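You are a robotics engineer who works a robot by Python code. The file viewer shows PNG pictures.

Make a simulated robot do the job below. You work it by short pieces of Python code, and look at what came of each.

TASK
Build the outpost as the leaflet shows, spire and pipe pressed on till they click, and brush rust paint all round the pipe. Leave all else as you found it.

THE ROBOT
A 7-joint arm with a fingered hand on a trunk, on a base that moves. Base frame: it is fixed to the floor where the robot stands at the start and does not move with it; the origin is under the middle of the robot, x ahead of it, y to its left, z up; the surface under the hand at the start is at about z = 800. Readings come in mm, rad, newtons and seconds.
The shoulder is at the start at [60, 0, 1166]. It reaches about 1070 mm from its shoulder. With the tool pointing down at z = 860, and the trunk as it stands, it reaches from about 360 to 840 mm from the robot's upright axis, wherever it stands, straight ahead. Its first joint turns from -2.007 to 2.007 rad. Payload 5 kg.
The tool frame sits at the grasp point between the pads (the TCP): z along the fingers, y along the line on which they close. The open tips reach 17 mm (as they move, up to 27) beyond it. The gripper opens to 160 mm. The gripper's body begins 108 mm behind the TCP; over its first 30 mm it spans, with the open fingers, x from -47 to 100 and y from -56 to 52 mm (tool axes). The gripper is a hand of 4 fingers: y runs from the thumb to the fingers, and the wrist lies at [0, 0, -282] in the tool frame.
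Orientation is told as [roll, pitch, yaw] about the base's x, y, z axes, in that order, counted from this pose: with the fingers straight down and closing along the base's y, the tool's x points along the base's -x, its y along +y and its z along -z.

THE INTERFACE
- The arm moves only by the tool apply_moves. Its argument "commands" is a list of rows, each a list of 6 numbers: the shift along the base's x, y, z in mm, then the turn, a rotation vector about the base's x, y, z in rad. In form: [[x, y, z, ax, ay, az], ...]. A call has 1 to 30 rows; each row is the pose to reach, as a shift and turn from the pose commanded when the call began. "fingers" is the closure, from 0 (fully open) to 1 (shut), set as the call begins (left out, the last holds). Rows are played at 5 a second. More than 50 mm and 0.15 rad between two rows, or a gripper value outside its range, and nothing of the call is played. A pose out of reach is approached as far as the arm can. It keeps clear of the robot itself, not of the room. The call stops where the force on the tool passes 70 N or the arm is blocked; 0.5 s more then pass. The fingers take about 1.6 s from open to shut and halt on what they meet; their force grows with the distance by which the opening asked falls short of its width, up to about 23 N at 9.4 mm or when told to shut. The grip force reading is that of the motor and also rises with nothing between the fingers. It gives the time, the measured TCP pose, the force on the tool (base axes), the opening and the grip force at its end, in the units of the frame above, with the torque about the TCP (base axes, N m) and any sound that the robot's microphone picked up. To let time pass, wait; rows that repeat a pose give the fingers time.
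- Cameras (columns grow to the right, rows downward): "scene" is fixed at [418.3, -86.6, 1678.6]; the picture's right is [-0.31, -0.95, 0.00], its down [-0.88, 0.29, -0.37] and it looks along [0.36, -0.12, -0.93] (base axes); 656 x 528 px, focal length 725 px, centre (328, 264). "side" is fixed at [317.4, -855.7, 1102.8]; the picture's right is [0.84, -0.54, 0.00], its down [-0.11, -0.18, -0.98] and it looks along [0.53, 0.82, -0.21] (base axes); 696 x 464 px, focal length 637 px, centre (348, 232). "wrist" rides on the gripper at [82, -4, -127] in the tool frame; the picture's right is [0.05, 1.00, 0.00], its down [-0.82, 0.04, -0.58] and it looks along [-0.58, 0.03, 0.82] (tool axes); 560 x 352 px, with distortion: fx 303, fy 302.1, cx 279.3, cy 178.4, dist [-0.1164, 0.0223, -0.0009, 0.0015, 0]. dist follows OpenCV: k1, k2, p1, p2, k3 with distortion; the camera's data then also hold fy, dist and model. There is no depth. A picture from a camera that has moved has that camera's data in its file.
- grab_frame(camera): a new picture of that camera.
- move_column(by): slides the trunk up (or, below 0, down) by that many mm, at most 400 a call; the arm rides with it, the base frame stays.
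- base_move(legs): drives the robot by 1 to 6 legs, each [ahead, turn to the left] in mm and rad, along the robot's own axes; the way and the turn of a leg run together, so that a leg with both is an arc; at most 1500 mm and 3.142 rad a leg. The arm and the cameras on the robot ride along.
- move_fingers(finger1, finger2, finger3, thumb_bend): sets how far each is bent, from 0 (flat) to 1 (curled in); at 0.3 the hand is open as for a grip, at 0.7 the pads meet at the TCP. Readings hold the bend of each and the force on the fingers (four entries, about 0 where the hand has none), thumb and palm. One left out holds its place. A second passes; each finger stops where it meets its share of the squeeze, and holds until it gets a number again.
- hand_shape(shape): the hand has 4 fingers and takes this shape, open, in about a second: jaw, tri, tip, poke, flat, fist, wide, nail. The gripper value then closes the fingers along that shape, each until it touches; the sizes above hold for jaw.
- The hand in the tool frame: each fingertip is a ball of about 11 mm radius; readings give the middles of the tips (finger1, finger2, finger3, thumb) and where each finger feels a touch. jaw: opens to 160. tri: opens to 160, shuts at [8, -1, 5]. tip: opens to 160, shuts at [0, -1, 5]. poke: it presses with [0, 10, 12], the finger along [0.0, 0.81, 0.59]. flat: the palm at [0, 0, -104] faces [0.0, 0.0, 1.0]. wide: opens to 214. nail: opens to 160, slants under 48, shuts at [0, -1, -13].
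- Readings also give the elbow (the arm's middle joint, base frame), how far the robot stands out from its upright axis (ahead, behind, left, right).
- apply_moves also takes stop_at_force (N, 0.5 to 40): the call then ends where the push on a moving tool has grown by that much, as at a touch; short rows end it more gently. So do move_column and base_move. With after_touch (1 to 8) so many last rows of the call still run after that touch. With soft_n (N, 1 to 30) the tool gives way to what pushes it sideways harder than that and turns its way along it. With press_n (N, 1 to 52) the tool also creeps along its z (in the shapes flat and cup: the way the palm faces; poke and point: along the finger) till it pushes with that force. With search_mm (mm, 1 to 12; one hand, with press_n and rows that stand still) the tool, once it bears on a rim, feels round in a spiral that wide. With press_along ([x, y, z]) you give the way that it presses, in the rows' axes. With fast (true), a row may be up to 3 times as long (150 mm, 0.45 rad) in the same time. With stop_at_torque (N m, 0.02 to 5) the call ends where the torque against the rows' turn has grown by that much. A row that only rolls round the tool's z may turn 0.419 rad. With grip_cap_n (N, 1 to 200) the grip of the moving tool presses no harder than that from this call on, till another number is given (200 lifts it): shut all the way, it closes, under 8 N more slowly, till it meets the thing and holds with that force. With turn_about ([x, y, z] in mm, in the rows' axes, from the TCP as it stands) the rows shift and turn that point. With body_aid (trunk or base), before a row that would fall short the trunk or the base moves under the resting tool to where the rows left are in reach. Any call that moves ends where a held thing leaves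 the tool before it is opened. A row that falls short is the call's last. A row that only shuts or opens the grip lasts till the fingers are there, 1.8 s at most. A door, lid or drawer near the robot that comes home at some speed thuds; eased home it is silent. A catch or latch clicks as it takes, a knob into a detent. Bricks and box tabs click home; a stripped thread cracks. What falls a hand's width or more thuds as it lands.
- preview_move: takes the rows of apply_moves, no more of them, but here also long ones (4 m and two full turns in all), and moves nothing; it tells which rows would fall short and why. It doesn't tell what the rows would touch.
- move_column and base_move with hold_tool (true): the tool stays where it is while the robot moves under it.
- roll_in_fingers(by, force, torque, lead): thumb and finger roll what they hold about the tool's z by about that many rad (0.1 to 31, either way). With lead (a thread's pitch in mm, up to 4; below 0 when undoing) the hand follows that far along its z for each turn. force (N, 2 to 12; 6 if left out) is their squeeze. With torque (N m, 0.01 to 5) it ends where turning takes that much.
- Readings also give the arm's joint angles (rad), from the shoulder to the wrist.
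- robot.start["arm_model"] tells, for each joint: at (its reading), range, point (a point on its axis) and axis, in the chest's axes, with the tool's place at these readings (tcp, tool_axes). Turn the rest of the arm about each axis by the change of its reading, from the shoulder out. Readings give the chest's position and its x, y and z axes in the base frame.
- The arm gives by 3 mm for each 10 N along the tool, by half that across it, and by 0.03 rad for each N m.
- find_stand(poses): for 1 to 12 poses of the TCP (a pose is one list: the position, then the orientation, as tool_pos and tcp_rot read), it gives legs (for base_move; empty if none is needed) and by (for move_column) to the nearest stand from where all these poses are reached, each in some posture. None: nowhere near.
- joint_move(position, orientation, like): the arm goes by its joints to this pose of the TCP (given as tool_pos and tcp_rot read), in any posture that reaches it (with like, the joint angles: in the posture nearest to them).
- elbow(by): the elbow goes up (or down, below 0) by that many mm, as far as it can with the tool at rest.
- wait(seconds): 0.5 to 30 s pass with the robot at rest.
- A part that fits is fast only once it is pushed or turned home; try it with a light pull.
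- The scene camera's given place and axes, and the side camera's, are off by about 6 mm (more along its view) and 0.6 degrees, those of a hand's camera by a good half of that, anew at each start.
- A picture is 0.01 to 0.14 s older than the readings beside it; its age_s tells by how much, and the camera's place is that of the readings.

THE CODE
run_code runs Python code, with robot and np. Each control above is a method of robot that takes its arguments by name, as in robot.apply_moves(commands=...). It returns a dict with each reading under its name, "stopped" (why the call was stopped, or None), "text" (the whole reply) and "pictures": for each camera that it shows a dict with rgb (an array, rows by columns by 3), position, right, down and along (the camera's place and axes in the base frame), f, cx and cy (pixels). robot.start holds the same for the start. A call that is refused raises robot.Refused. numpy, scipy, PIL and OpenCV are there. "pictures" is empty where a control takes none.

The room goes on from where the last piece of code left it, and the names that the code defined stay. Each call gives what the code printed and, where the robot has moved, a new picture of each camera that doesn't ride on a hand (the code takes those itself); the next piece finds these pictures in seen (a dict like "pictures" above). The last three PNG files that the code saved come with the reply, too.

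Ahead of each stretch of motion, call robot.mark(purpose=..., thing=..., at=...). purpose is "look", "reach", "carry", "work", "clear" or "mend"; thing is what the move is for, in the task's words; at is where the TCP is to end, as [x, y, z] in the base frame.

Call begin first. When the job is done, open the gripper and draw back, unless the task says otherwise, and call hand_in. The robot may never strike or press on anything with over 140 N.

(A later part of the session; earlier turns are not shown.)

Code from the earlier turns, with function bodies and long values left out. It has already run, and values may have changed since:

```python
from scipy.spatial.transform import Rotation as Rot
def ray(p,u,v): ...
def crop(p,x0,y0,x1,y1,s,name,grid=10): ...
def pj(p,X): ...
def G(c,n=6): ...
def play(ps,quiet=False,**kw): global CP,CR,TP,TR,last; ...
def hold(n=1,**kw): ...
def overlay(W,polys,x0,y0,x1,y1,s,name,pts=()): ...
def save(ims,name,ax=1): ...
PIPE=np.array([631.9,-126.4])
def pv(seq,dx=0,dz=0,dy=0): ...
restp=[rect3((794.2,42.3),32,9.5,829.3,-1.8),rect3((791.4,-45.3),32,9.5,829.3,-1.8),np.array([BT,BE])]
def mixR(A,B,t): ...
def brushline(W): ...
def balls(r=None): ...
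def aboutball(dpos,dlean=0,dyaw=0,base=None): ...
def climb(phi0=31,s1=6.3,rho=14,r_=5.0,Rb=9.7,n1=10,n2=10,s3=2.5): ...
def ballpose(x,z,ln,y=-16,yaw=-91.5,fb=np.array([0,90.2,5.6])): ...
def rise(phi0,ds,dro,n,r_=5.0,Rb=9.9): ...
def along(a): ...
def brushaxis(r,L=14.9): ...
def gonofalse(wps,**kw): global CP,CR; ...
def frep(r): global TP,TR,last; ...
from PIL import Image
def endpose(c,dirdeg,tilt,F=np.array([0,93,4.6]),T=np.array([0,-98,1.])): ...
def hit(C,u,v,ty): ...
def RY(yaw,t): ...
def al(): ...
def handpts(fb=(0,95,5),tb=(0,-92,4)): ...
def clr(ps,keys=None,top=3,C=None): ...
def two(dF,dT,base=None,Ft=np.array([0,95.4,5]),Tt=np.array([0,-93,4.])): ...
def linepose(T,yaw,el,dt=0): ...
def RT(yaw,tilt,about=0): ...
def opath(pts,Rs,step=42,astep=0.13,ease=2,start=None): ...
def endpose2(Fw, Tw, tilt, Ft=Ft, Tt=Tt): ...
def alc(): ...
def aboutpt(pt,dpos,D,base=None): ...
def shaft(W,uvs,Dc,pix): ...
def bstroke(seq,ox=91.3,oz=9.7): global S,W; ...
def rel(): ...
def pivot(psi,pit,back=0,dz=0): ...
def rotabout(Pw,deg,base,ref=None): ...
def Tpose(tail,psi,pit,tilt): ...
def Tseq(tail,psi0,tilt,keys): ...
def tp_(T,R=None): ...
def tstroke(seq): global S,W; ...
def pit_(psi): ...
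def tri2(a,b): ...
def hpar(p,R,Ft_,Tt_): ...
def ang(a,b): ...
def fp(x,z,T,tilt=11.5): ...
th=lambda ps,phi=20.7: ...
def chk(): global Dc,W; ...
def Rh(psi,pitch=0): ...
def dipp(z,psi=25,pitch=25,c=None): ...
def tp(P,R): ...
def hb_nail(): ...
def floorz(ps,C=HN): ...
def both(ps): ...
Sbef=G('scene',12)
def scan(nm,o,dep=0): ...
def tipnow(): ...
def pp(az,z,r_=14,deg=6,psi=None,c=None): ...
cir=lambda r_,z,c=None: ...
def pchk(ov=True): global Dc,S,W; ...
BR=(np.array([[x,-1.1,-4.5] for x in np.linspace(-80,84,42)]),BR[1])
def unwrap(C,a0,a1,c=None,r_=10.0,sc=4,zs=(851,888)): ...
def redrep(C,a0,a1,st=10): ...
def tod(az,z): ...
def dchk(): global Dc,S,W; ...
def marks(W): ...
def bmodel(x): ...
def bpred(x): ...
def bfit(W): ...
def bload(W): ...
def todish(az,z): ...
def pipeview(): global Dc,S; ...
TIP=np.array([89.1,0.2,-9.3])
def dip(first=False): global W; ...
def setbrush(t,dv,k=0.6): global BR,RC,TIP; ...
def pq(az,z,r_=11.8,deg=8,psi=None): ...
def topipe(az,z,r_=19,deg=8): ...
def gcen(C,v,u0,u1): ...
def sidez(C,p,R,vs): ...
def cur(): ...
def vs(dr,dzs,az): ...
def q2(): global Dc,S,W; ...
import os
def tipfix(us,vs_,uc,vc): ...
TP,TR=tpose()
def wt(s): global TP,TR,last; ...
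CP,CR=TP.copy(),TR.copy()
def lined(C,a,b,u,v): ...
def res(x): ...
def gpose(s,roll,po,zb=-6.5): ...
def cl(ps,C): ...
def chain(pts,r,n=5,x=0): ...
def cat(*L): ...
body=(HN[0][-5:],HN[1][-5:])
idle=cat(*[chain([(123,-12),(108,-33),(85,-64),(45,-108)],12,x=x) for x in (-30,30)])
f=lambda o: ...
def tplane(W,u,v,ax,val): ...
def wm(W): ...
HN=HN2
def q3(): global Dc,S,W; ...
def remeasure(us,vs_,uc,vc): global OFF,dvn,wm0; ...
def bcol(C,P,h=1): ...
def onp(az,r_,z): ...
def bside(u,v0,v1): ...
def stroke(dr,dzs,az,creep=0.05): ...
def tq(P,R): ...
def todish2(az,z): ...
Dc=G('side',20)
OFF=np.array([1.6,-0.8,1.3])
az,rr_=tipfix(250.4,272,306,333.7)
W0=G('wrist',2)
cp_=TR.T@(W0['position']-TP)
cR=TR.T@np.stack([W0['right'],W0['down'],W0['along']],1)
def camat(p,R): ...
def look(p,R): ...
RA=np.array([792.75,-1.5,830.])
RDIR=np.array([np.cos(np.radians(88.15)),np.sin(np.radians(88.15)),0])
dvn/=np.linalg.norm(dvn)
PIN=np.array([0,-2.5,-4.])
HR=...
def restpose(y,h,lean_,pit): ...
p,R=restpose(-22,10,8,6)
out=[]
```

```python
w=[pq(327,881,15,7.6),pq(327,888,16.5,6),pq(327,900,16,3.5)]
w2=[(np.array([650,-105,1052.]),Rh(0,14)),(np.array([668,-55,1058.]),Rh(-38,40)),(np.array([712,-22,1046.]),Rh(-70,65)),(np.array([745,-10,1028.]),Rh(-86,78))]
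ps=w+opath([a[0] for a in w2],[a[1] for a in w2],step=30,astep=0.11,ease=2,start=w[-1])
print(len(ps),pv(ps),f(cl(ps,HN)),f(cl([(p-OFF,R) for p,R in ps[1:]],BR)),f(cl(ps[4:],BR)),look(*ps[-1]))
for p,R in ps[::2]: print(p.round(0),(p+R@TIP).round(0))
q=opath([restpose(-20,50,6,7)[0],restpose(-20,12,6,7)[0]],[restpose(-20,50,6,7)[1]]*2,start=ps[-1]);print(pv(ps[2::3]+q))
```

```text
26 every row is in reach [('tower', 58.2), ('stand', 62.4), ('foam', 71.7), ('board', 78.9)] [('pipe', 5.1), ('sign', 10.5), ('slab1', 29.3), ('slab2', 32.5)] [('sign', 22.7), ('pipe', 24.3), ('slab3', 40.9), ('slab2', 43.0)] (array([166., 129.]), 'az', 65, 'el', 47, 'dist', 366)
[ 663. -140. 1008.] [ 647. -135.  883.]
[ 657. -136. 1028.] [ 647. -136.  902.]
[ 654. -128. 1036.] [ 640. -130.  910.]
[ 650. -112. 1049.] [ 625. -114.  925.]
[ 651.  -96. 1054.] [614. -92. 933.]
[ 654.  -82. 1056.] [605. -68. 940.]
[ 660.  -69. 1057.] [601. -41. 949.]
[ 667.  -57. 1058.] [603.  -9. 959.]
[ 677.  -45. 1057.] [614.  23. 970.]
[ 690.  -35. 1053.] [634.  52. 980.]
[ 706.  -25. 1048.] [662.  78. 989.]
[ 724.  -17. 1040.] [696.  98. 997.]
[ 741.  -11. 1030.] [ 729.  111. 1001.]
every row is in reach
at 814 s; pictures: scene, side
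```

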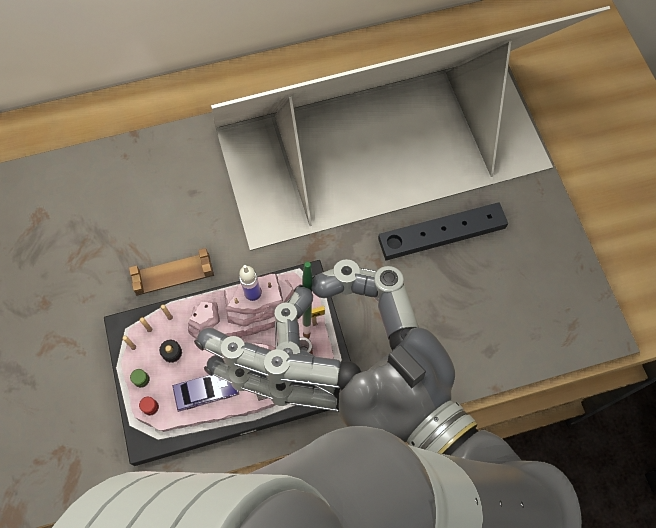

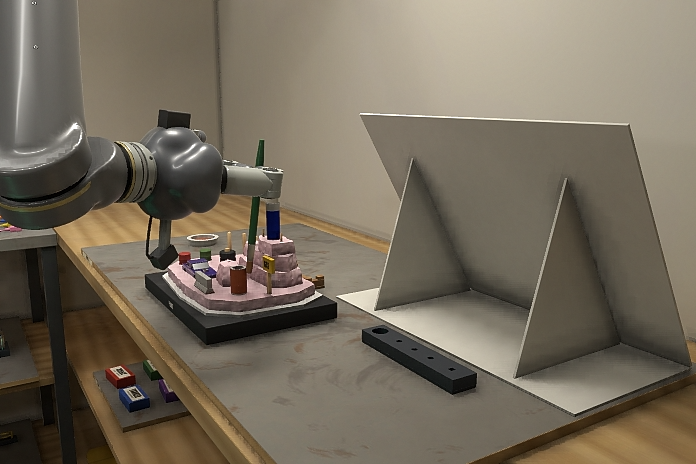

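```python
robot.mark(purpose='carry',thing='brush',at=[float(x) for x in restpose(-20,12,6,7)[0]])
r=play(ps+[ps[-1]]);print(r['fingertips'])
W=G('wrist',20);print(wm(W));Dc=G('side',20);S=G('scene',12)
Image.fromarray(W['rgb'].astype('u1')).resize((1120,704),Image.LANCZOS).save('w.png')
u,v=pj(W,[*PIPE,870])[0].astype(int);crop(W,u-35,v-35,u+35,v+30,14,'e.png');redrep(W,-10,140)
b=crop(Dc,222,258,256,300,16,'b.png');a=crop(S,286,330,320,372,16,'a.png');save([b,a],'d.png');os.remove('a.png');os.remove('b.png')
```

```text
t 819.6 true [ 743.1   -8.2 1028.8] err [-1.9  1.8  0.8] [-2. -1. -5.] F [-0.5, -0.2, 0.3] w 0.4 grip 3.3 ff [0.1, 3.1, 0.1, 0.0, 3.3, 0.0] 
   >> touch: [-, [0.0, 2.0, -3.1], -, [-0.3, -6.7, -5.0]]
[[30.3, 105.8, -2.6], [-0.2, 8.8, -10.8], [-30.6, 107.0, -1.8], [0.0, -14.3, -14.1]]
[275.4 263.3 233.1]
az  [-10, 0, 10, 20, 30, 40, 50, 60, 70, 80, 90, 100, 110, 120, 130, 140]
up  [1.75, 1.94, 2.13, 2.19, 2.21, 2.2, 2.19, 2.19, 2.21, 2.21, 2.21, 2.17, 1.93, 1.49, 1.28, 1.21]
low [1.79, 1.98, 2.11, 2.13, 2.16, 2.17, 2.16, 2.16, 2.14, 2.15, 2.08, 1.94, 1.72, 1.47, 1.32, 1.25]
at 820 s; pictures: scene, side, w.png, e.png, d.png
```

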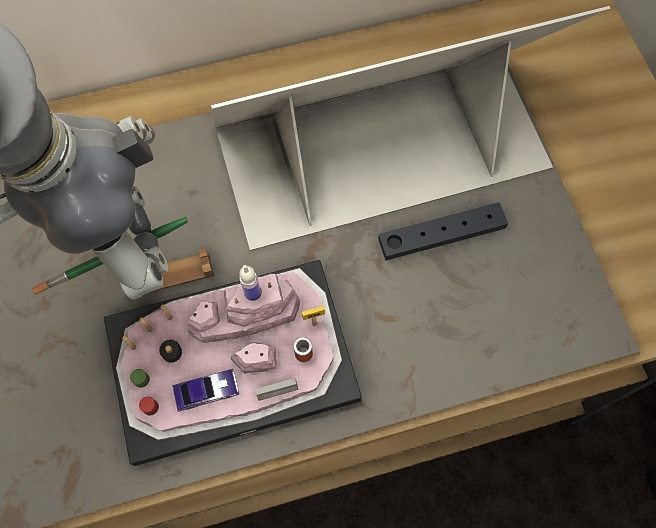

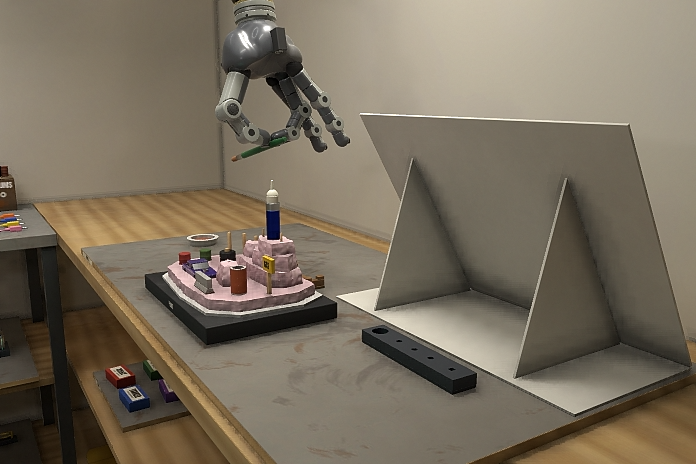

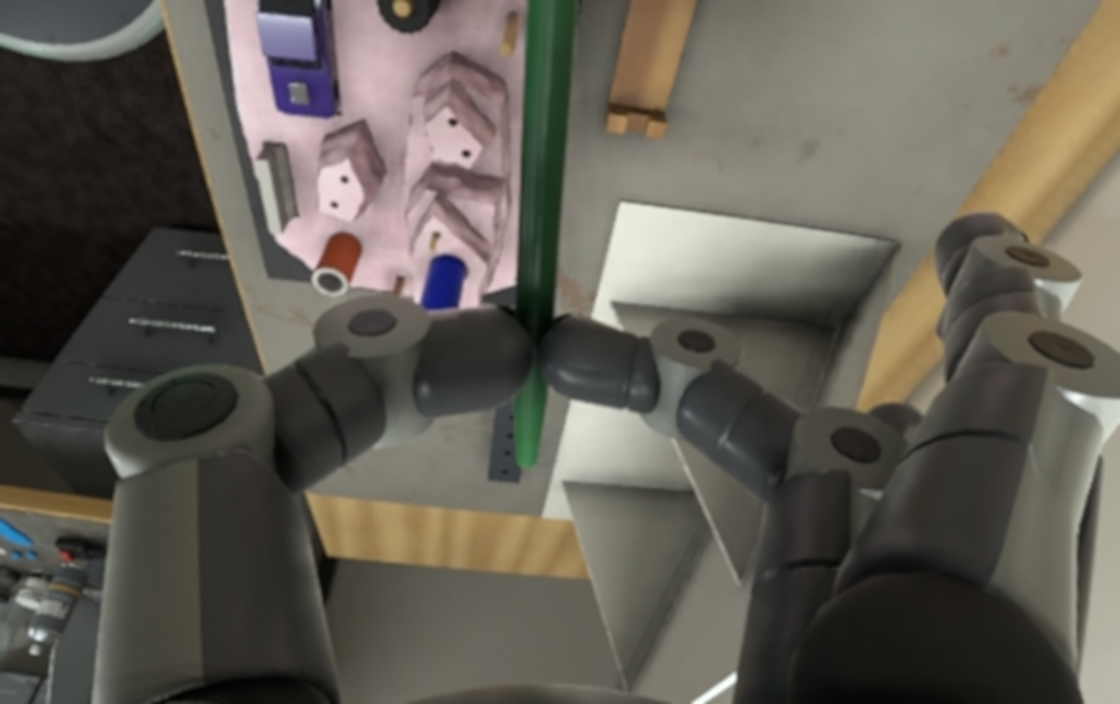

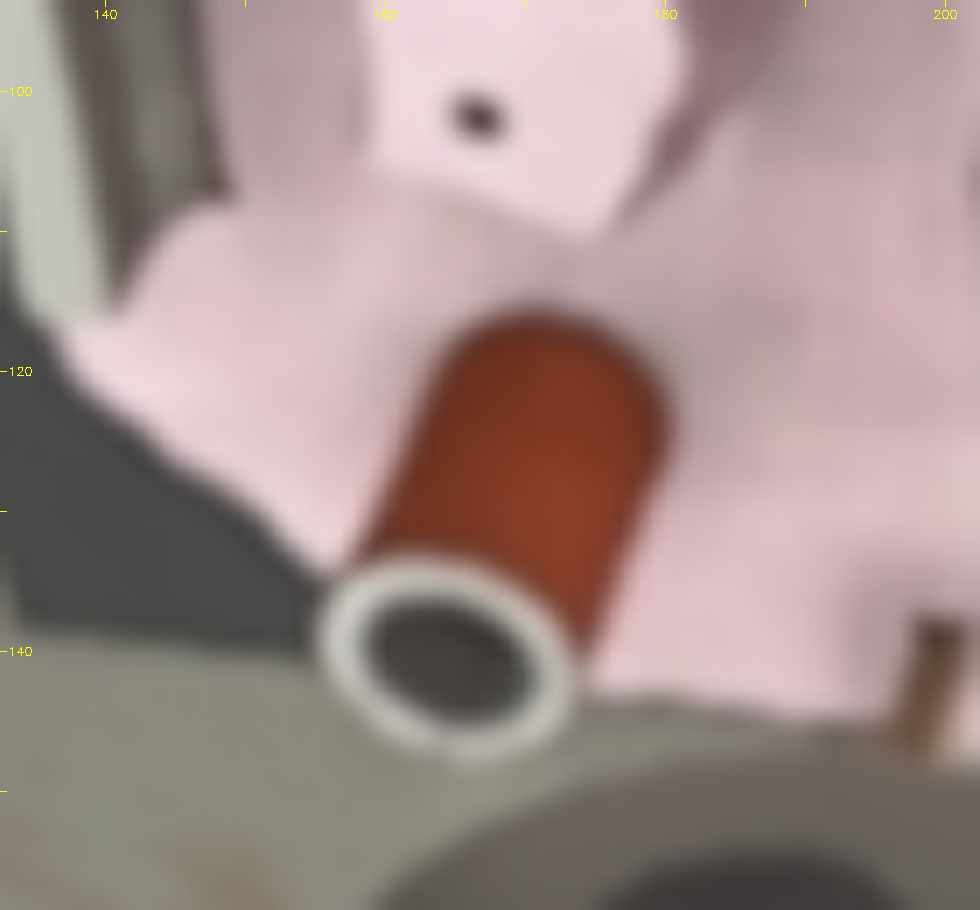

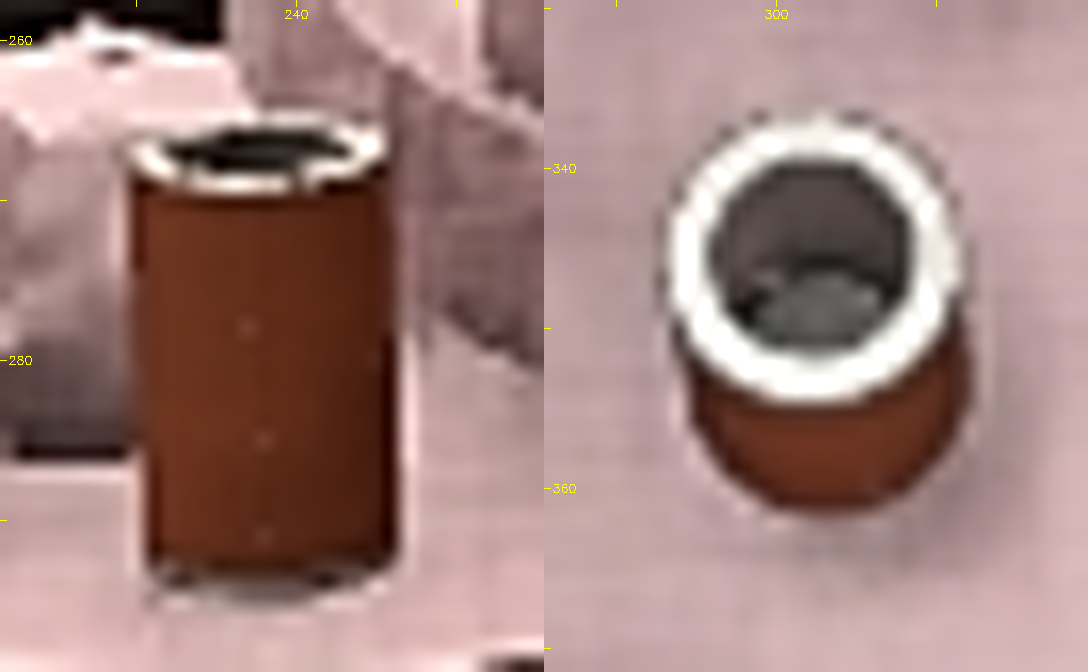

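```python
save([crop(S,24,275,64,305,16,'a.png'),crop(Dc,224,142,264,172,16,'b.png')],'d.png');os.remove('a.png');os.remove('b.png')
overlay(Sbef,restp[:2],120,240,225,305,12,'s.png')
overlay(W,restp[:2],290,0,360,80,11,'w.png')
```

```text
at 820 s; pictures: d.png, s.png, w.png
```

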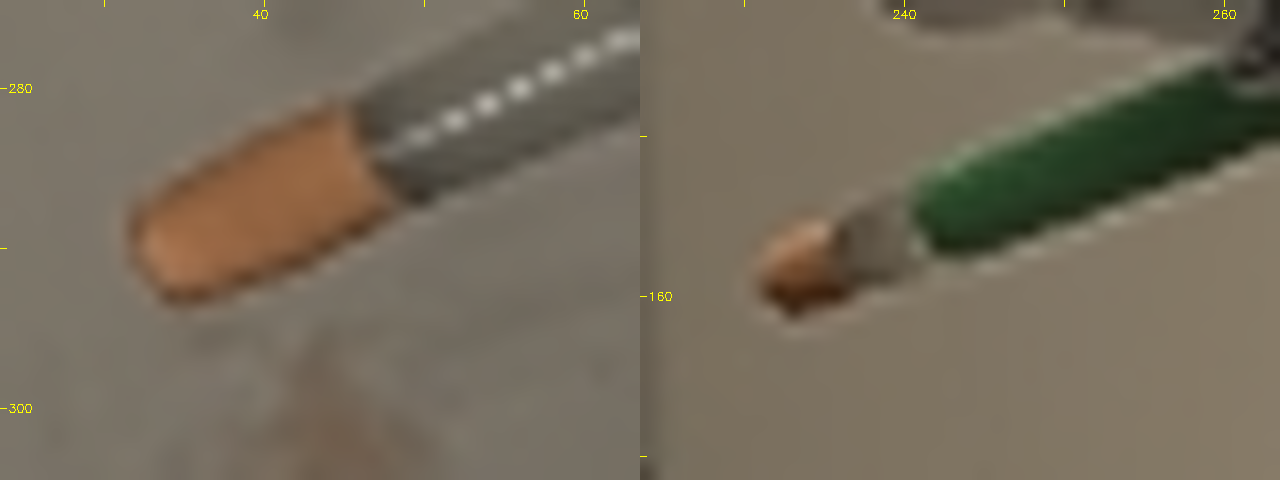

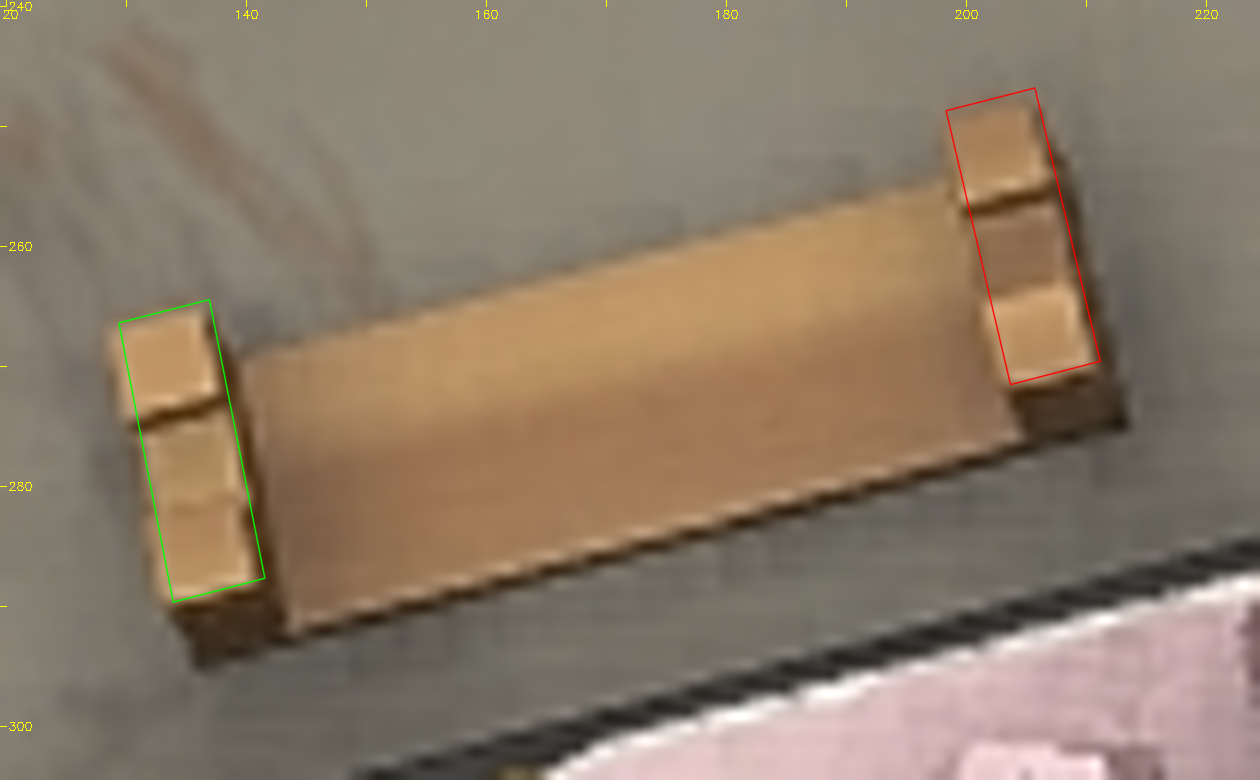

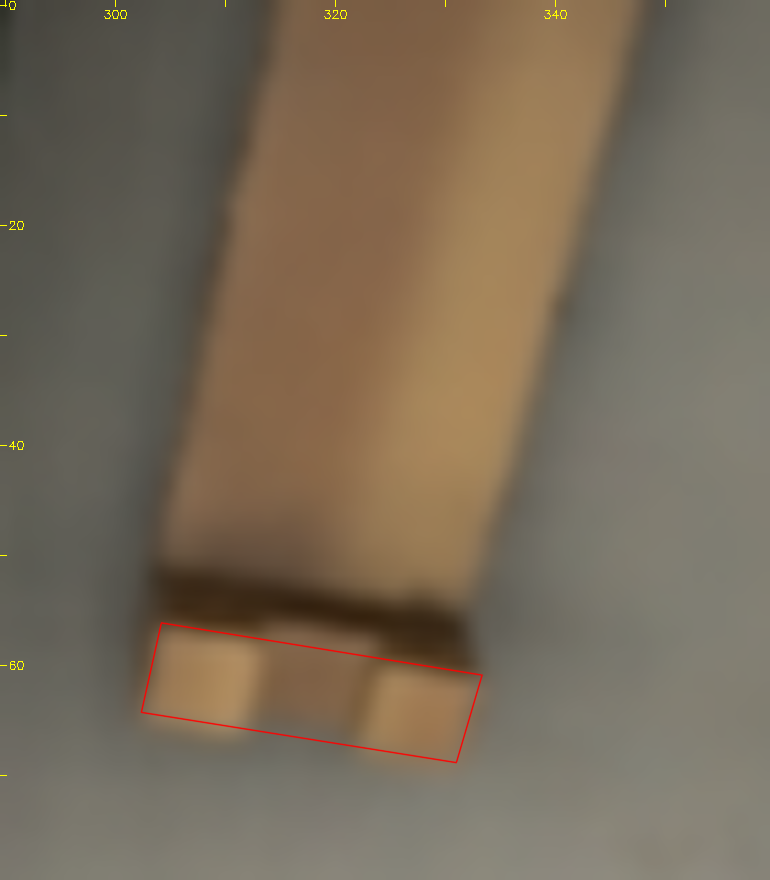

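```python
a,b=tri2(ray(Dc,232.3,159),ray(S,32.8,290.3));T=(a+b)/2;print(a,b,TR.T@(T-TP))
tail=tplane(W,262.4,232.5,0,-43.5);fr=tplane(W,275.4,7,2,-1.5);print(tail,fr)
dy=(fr[1]-tail[1])/(fr[0]-tail[0]);PIN=np.array([0,tail[1]-dy*tail[0],-4.]);print(PIN,dy)
RA=np.array([792.4,-1.0,830.])
dvn=np.array([1,0.012,0.035]);dvn/=np.linalg.norm(dvn);PIN=np.array([0,-2.7,-4.]);setbrush(PIN+126.4*dvn,dvn,1.0)
pf,Rf=restpose(-20,12,6,7);ph=pf+[4,0,22]
ps=opath([(775,-12,975),(797,-18,905),ph],[mixR(CR,Rf,0.55),Rf,Rf],step=24,astep=0.07,ease=2)
print(len(ps),pv(ps+[(pf,Rf)]),f(cl(ps,HN)),f(cl(ps,BR)),floorz(ps,HN),f(cl([(pf,Rf)],HR)))
```

```text
[734.5 114.7 998.4] [735.1 114.4 998.6] [126.6  -0.3   3.8]
[-43.5  -6.9  -4.3] [71.2 -4.6 -1.5]
[ 0. -6. -4.] 0.01993833114347755
10 every row is in reach [('p3', 23.2), ('slab1', 24.4), ('rockS', 25.2), ('foam', 25.2)] [('rest', 21.4), ('board', 43.2), ('foam', 49.7), ('foamrear', 51.8)] 19.2 [('foam', 2.9), ('foamrear', 3.8), ('slab1', 5.2), ('p3', 10.1)]
at 820 s; pictures: scene, side
```

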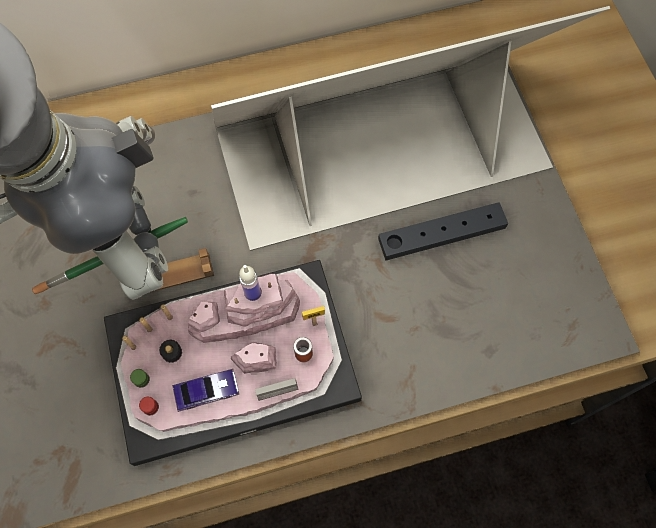

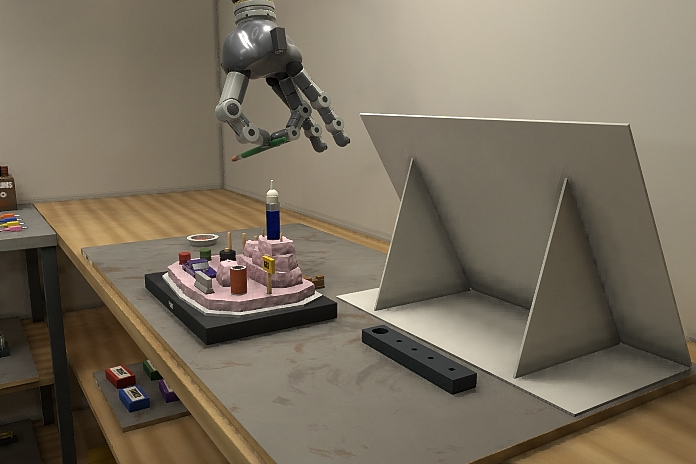

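```python
dvn=np.array([1,0.019,0.05]);dvn/=np.linalg.norm(dvn);setbrush(PIN+126.4*dvn,dvn,1.0)
pf,Rf=restpose(-20,12,6,7);ph=pf+[2.5,0,18]
ps=opath([(775,-12,975),(797,-18,905),ph],[mixR(CR,Rf,0.55),Rf,Rf],step=22,astep=0.07,ease=2)
robot.mark(purpose='carry',thing='brush',at=[float(x) for x in pf])
r=play(ps+[ps[-1]]);print(r['fingertips'])
def rlook():
    global W,Dc,S
    W=G('wrist',8);Dc=G('side',12);S=G('scene',12);print(wm(W))
    bl=np.array([TP+TR@(PIN+s*dvn) for s in (-43.5,126.4)])
    overlay(W,restp[:2]+[bl],150,0,390,300,4,'w.png');overlay(S,restp[:2]+[bl],60,215,240,325,7,'s.png');overlay(Dc,restp[:2]+[bl],255,195,415,315,8,'d.png')
    print('brush',bl.round(1),'pinch',(TP+TR@PIN).round(1))
rlook()
```

```text
t 822.1 true [793.9 -19.1 857.1] err [-2.7  0.7  1.3] [ 0.  3. -6.] F [0.2, 0.9, -0.9] w 0.4 grip 2.8 ff [0.1, 3.1, 0.1, 0.1, 3.5, 0.1] 
   >> touch: [-, [0.9, 1.8, -3.2], -, [0.3, -7.1, -5.0]]
[[29.9, 109.8, -3.8], [-0.2, 8.8, -10.8], [-29.6, 108.7, -2.8], [0.0, -14.3, -14.1]]
[275.2 263.8 232.6]
brush [[790.6 -61.9 866.6]
 [794.9 106.7 846. ]] pinch [791.7 -18.8 861.3]
at 822 s; pictures: scene, side, w.png, s.png, d.png
```

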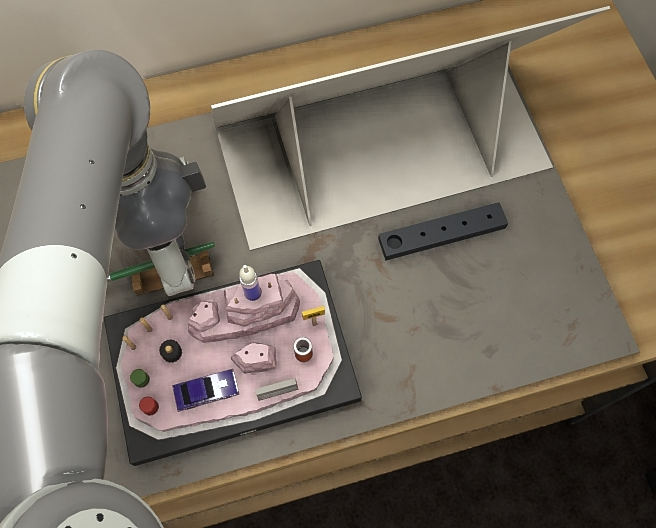

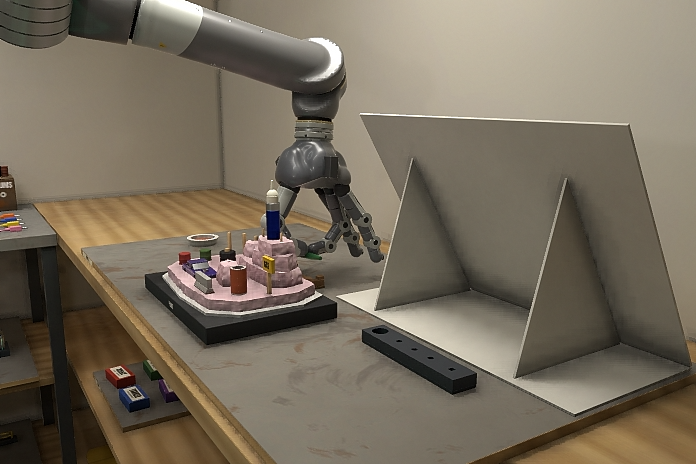

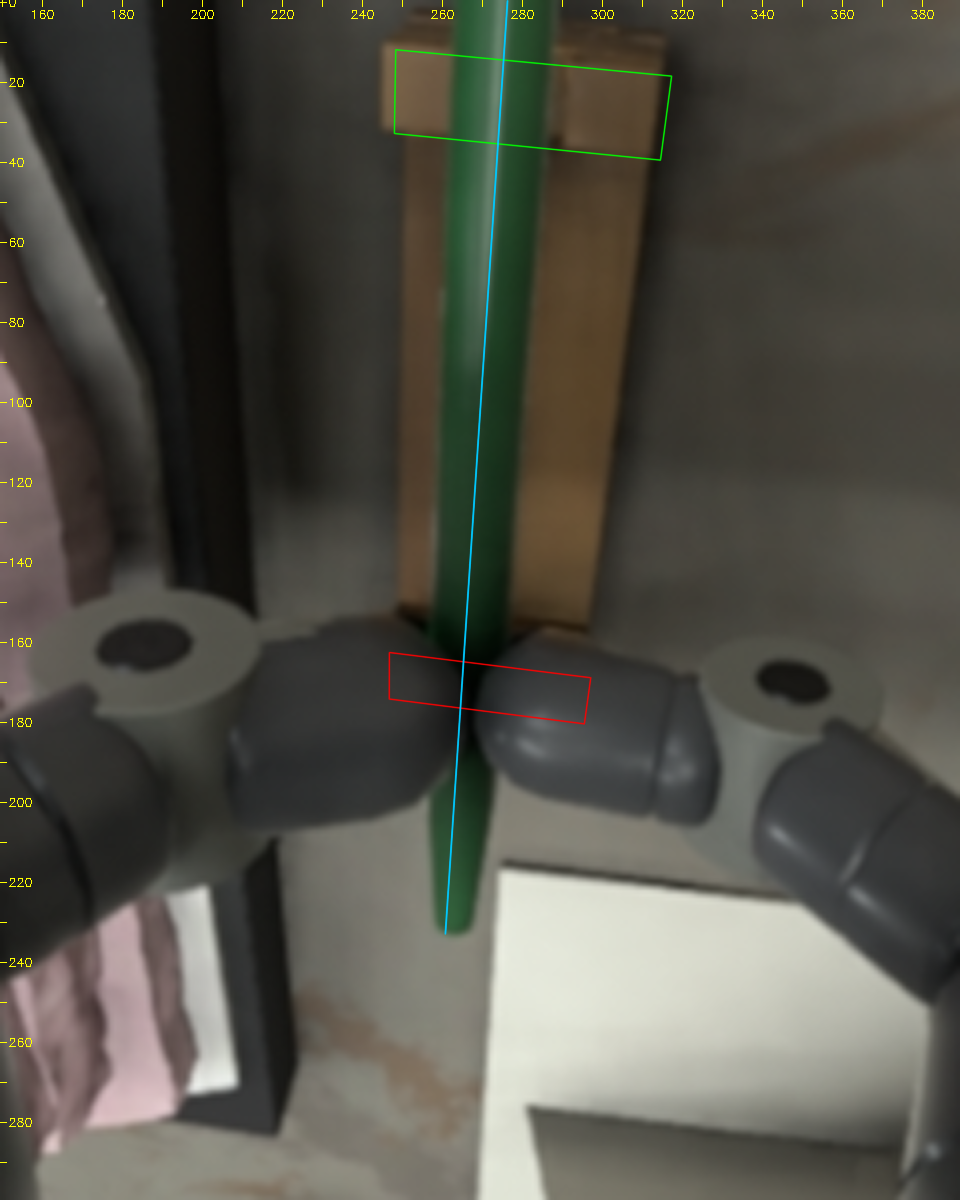

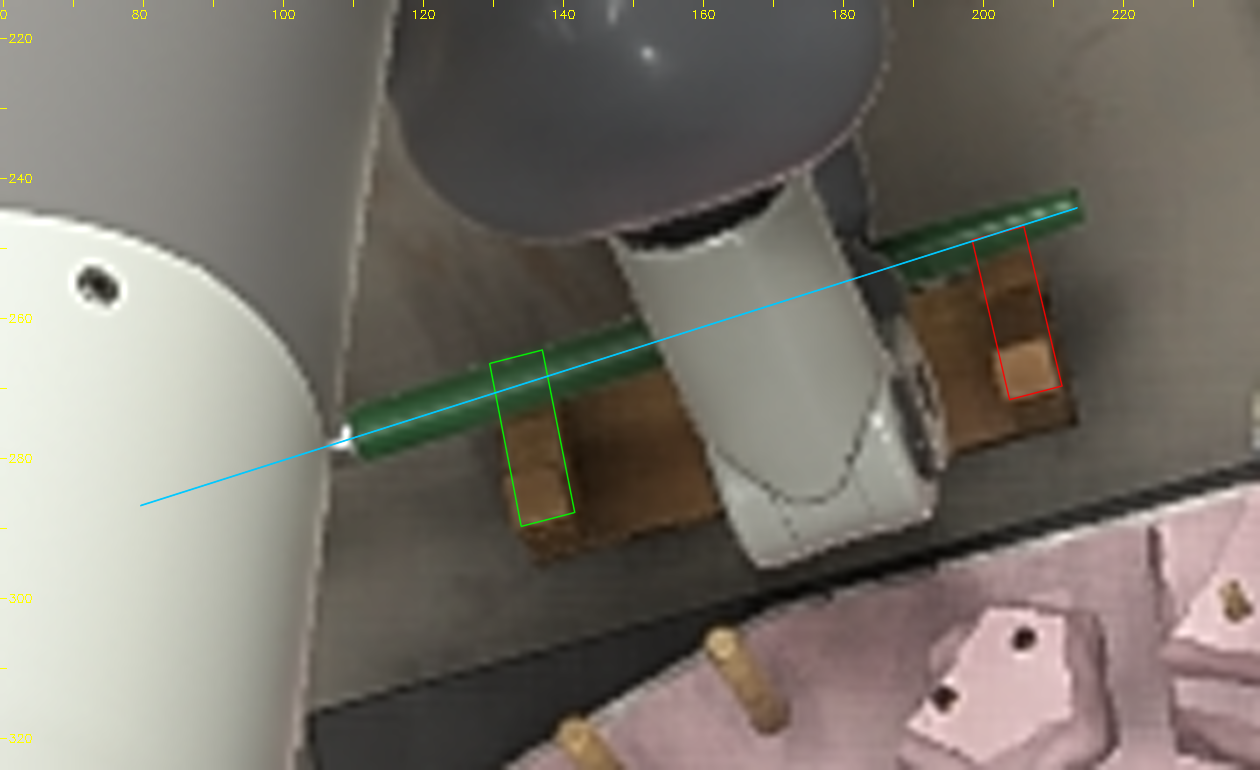

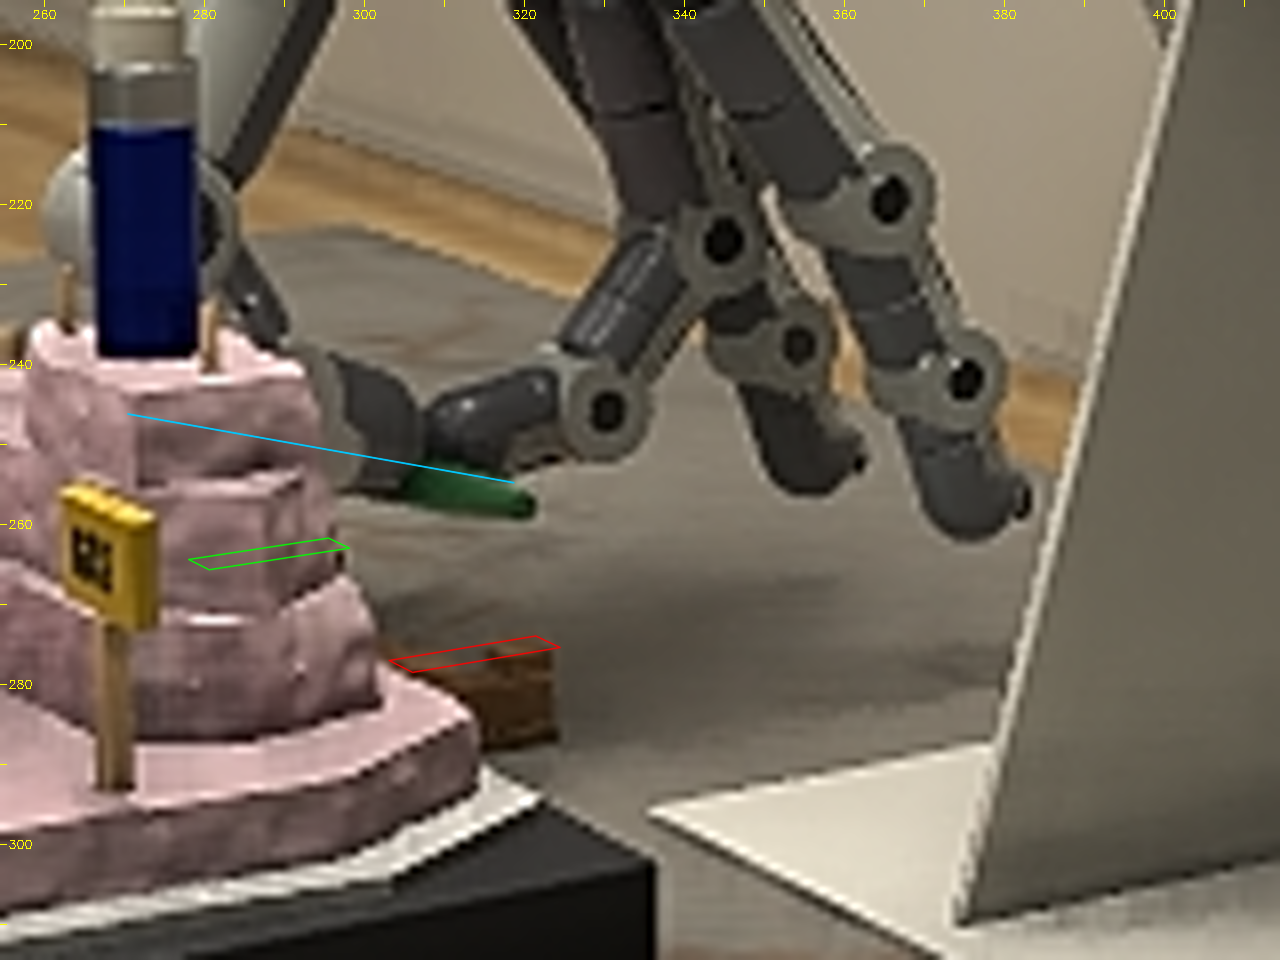

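```python
a,b=tri2(ray(Dc,320.5,257.3),ray(S,213.7,244));tl=(a+b)/2;e=tl-(TP+TR@(PIN-43.5*dvn));print(a,b,e)
ee=np.array([1.5,0,-2.8]);pin=TP+TR@PIN+ee;goal=RA+RDIR*(-20+1.5)+[0,0,12];d=goal-pin;print(pin,goal,d)
q=[(TP+ee+d,TR)];print(f(cl(q,HR)),floorz(q,HR),f(cl(q,BR)))
p0=CP.copy();r=play([(p0+d*[min(1,2*s),min(1,2*s),s],CR) for s in (0.25,0.5,0.7,0.85,0.94,1.0)],stop_at_force=2);print(r['fingertips']);rlook()
```

```text
[793.3 -62.6 862.5] [792.6 -62.3 862.2] [ 2.4 -0.5 -4.3]
[793.2 -18.8 858.5] [791.8 -19.5 842. ] [ -1.4  -0.7 -16.5]
[('foam', 3.1), ('foamrear', 3.9), ('slab1', 5.4), ('rockS', 10.4)] 3.2 [('rest', -0.3), ('board', 35.9), ('foam', 47.0), ('foamrear', 48.4)]
t 823.8 true [793.7 -19.1 840.4] err [-1.5  1.4  1.2] [-2.  0. -6.] F [0.8, -0.9, -0.4] w 0.4 grip 3.1 ff [0.0, 3.1, 0.0, 0.1, 3.5, 0.0] 
   >> touch: [-, [0.9, 1.1, -2.5], -, [0.3, -6.5, -4.6]]
[[29.9, 109.8, -3.8], [-0.2, 8.8, -10.8], [-29.6, 108.7, -2.8], [0.0, -14.3, -14.1]]
[275.5 263.8 232.6]
brush [[790.4 -61.9 850. ]
 [794.7 106.6 829. ]] pinch [791.5 -18.8 844.6]
at 824 s; pictures: scene, side, w.png, s.png, d.png
```

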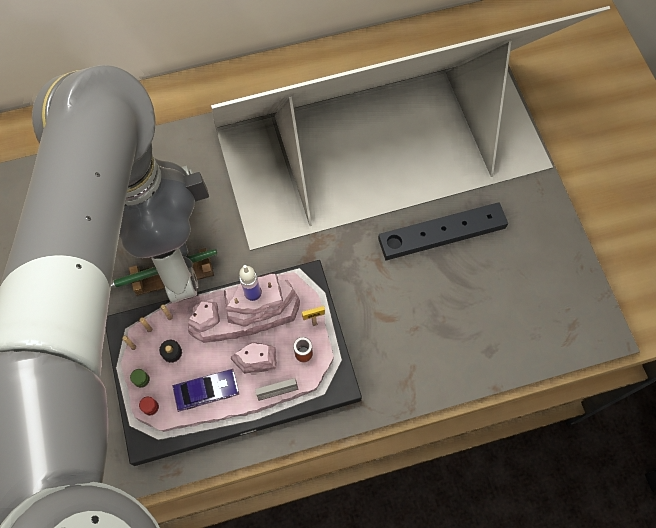

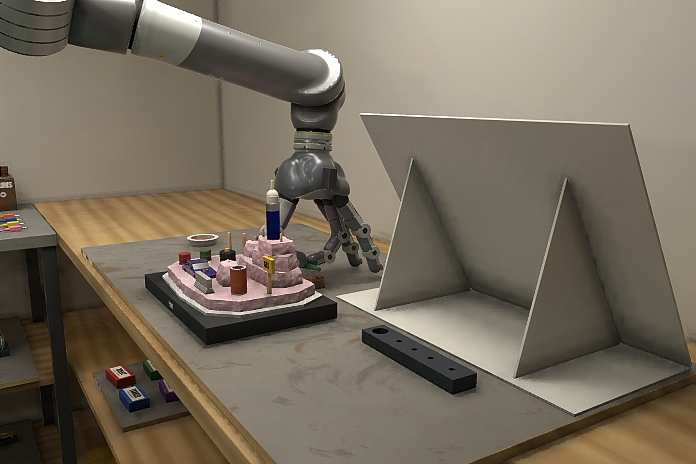

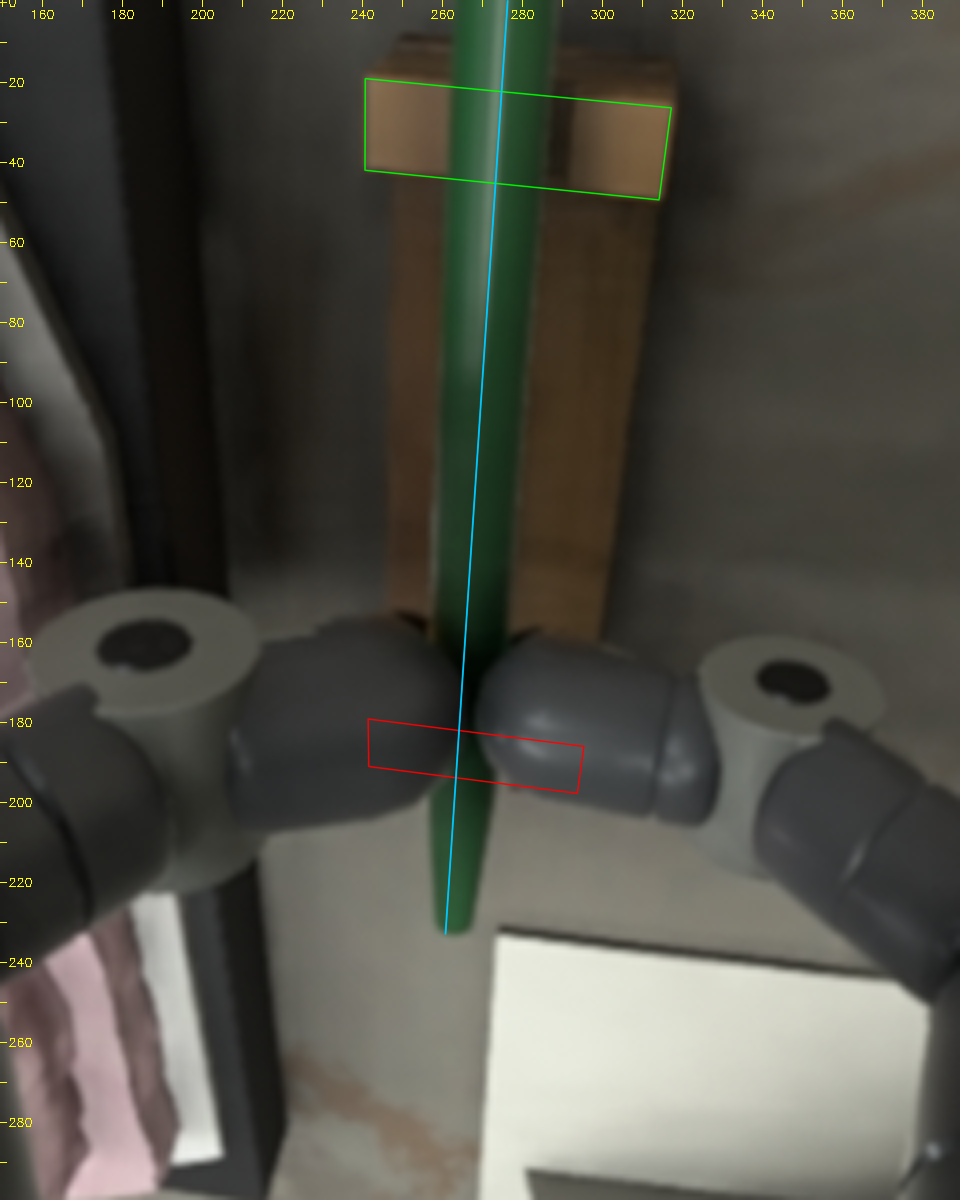

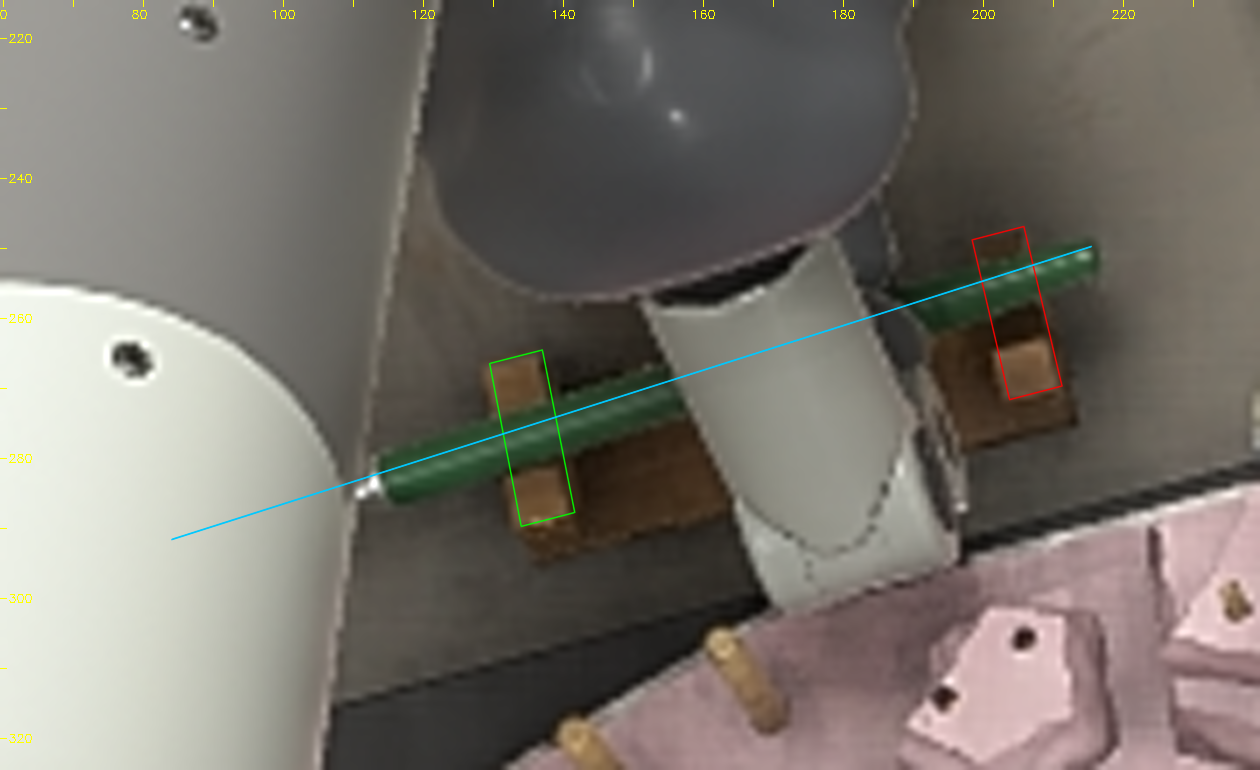

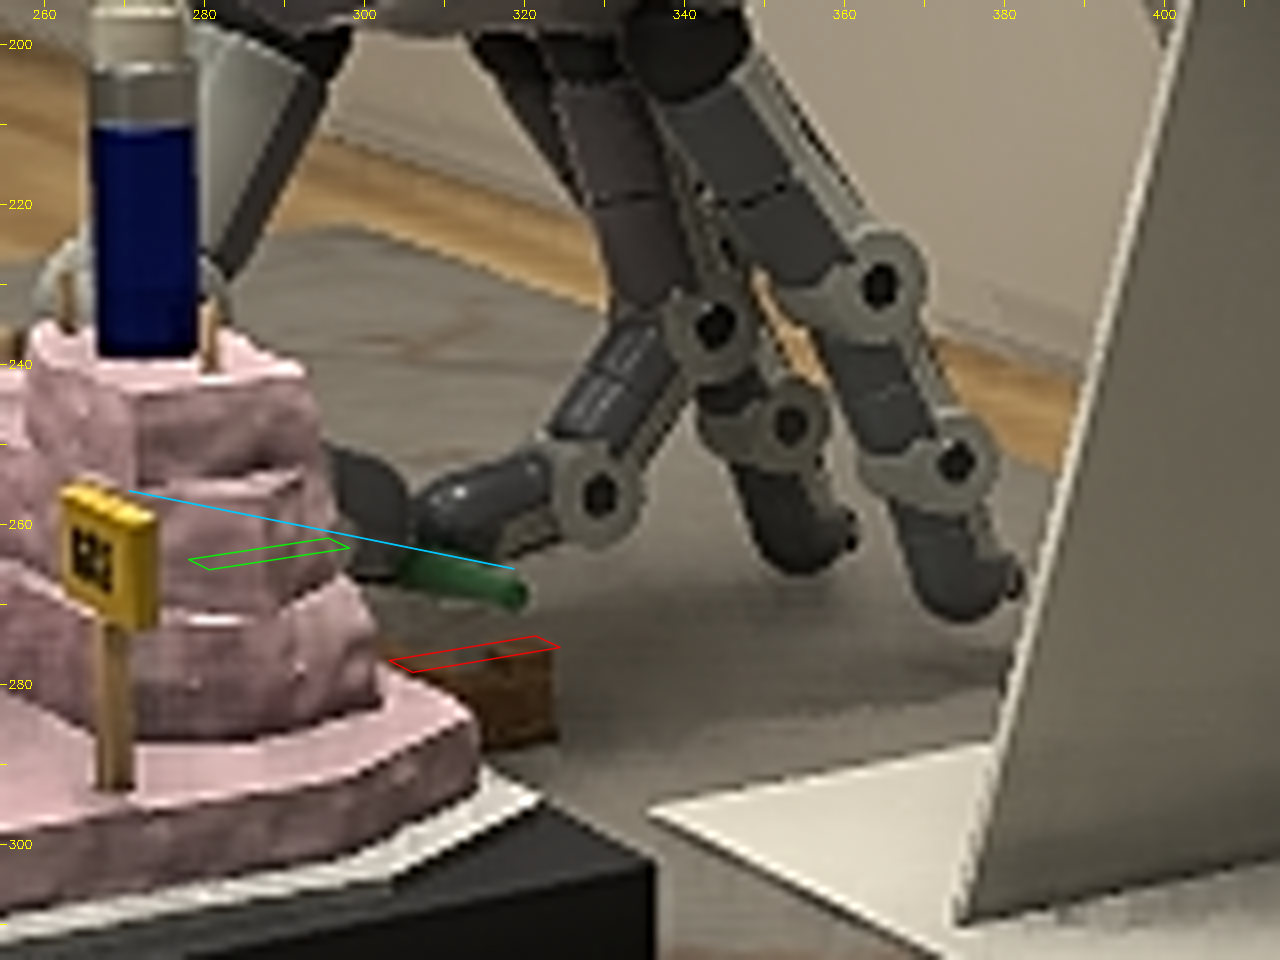

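```python
robot.mark(purpose='clear',thing='brush',at=[float(x) for x in CP])
r=hold(4,fingers=0.94);print(r['fingertips']);
W=G('wrist',8);Dc=G('side',12);S=G('scene',12)
crop(W,150,0,390,300,4,'w.png');crop(S,60,215,240,325,7,'s.png');crop(Dc,255,195,415,315,8,'d.png')
```

```text
t 825.5 true [793.8 -19.5 840.3] err [-1.4  1.   1.1] [-2.  1. -7.] F [0.8, -0.3, -0.8] w 9.1 grip 0.1 ff [0.0, 0.0, 0.1, 0.0, 0.1, 0.0] 
   >> mean force: [0.13, 0.14, -0.12]
[[30.6, 123.9, -13.8], [0.1, 14.5, -10.7], [-29.8, 125.7, -14.7], [-0.2, -17.7, -13.2]]
at 826 s; pictures: scene, side, w.png, s.png, d.png
```

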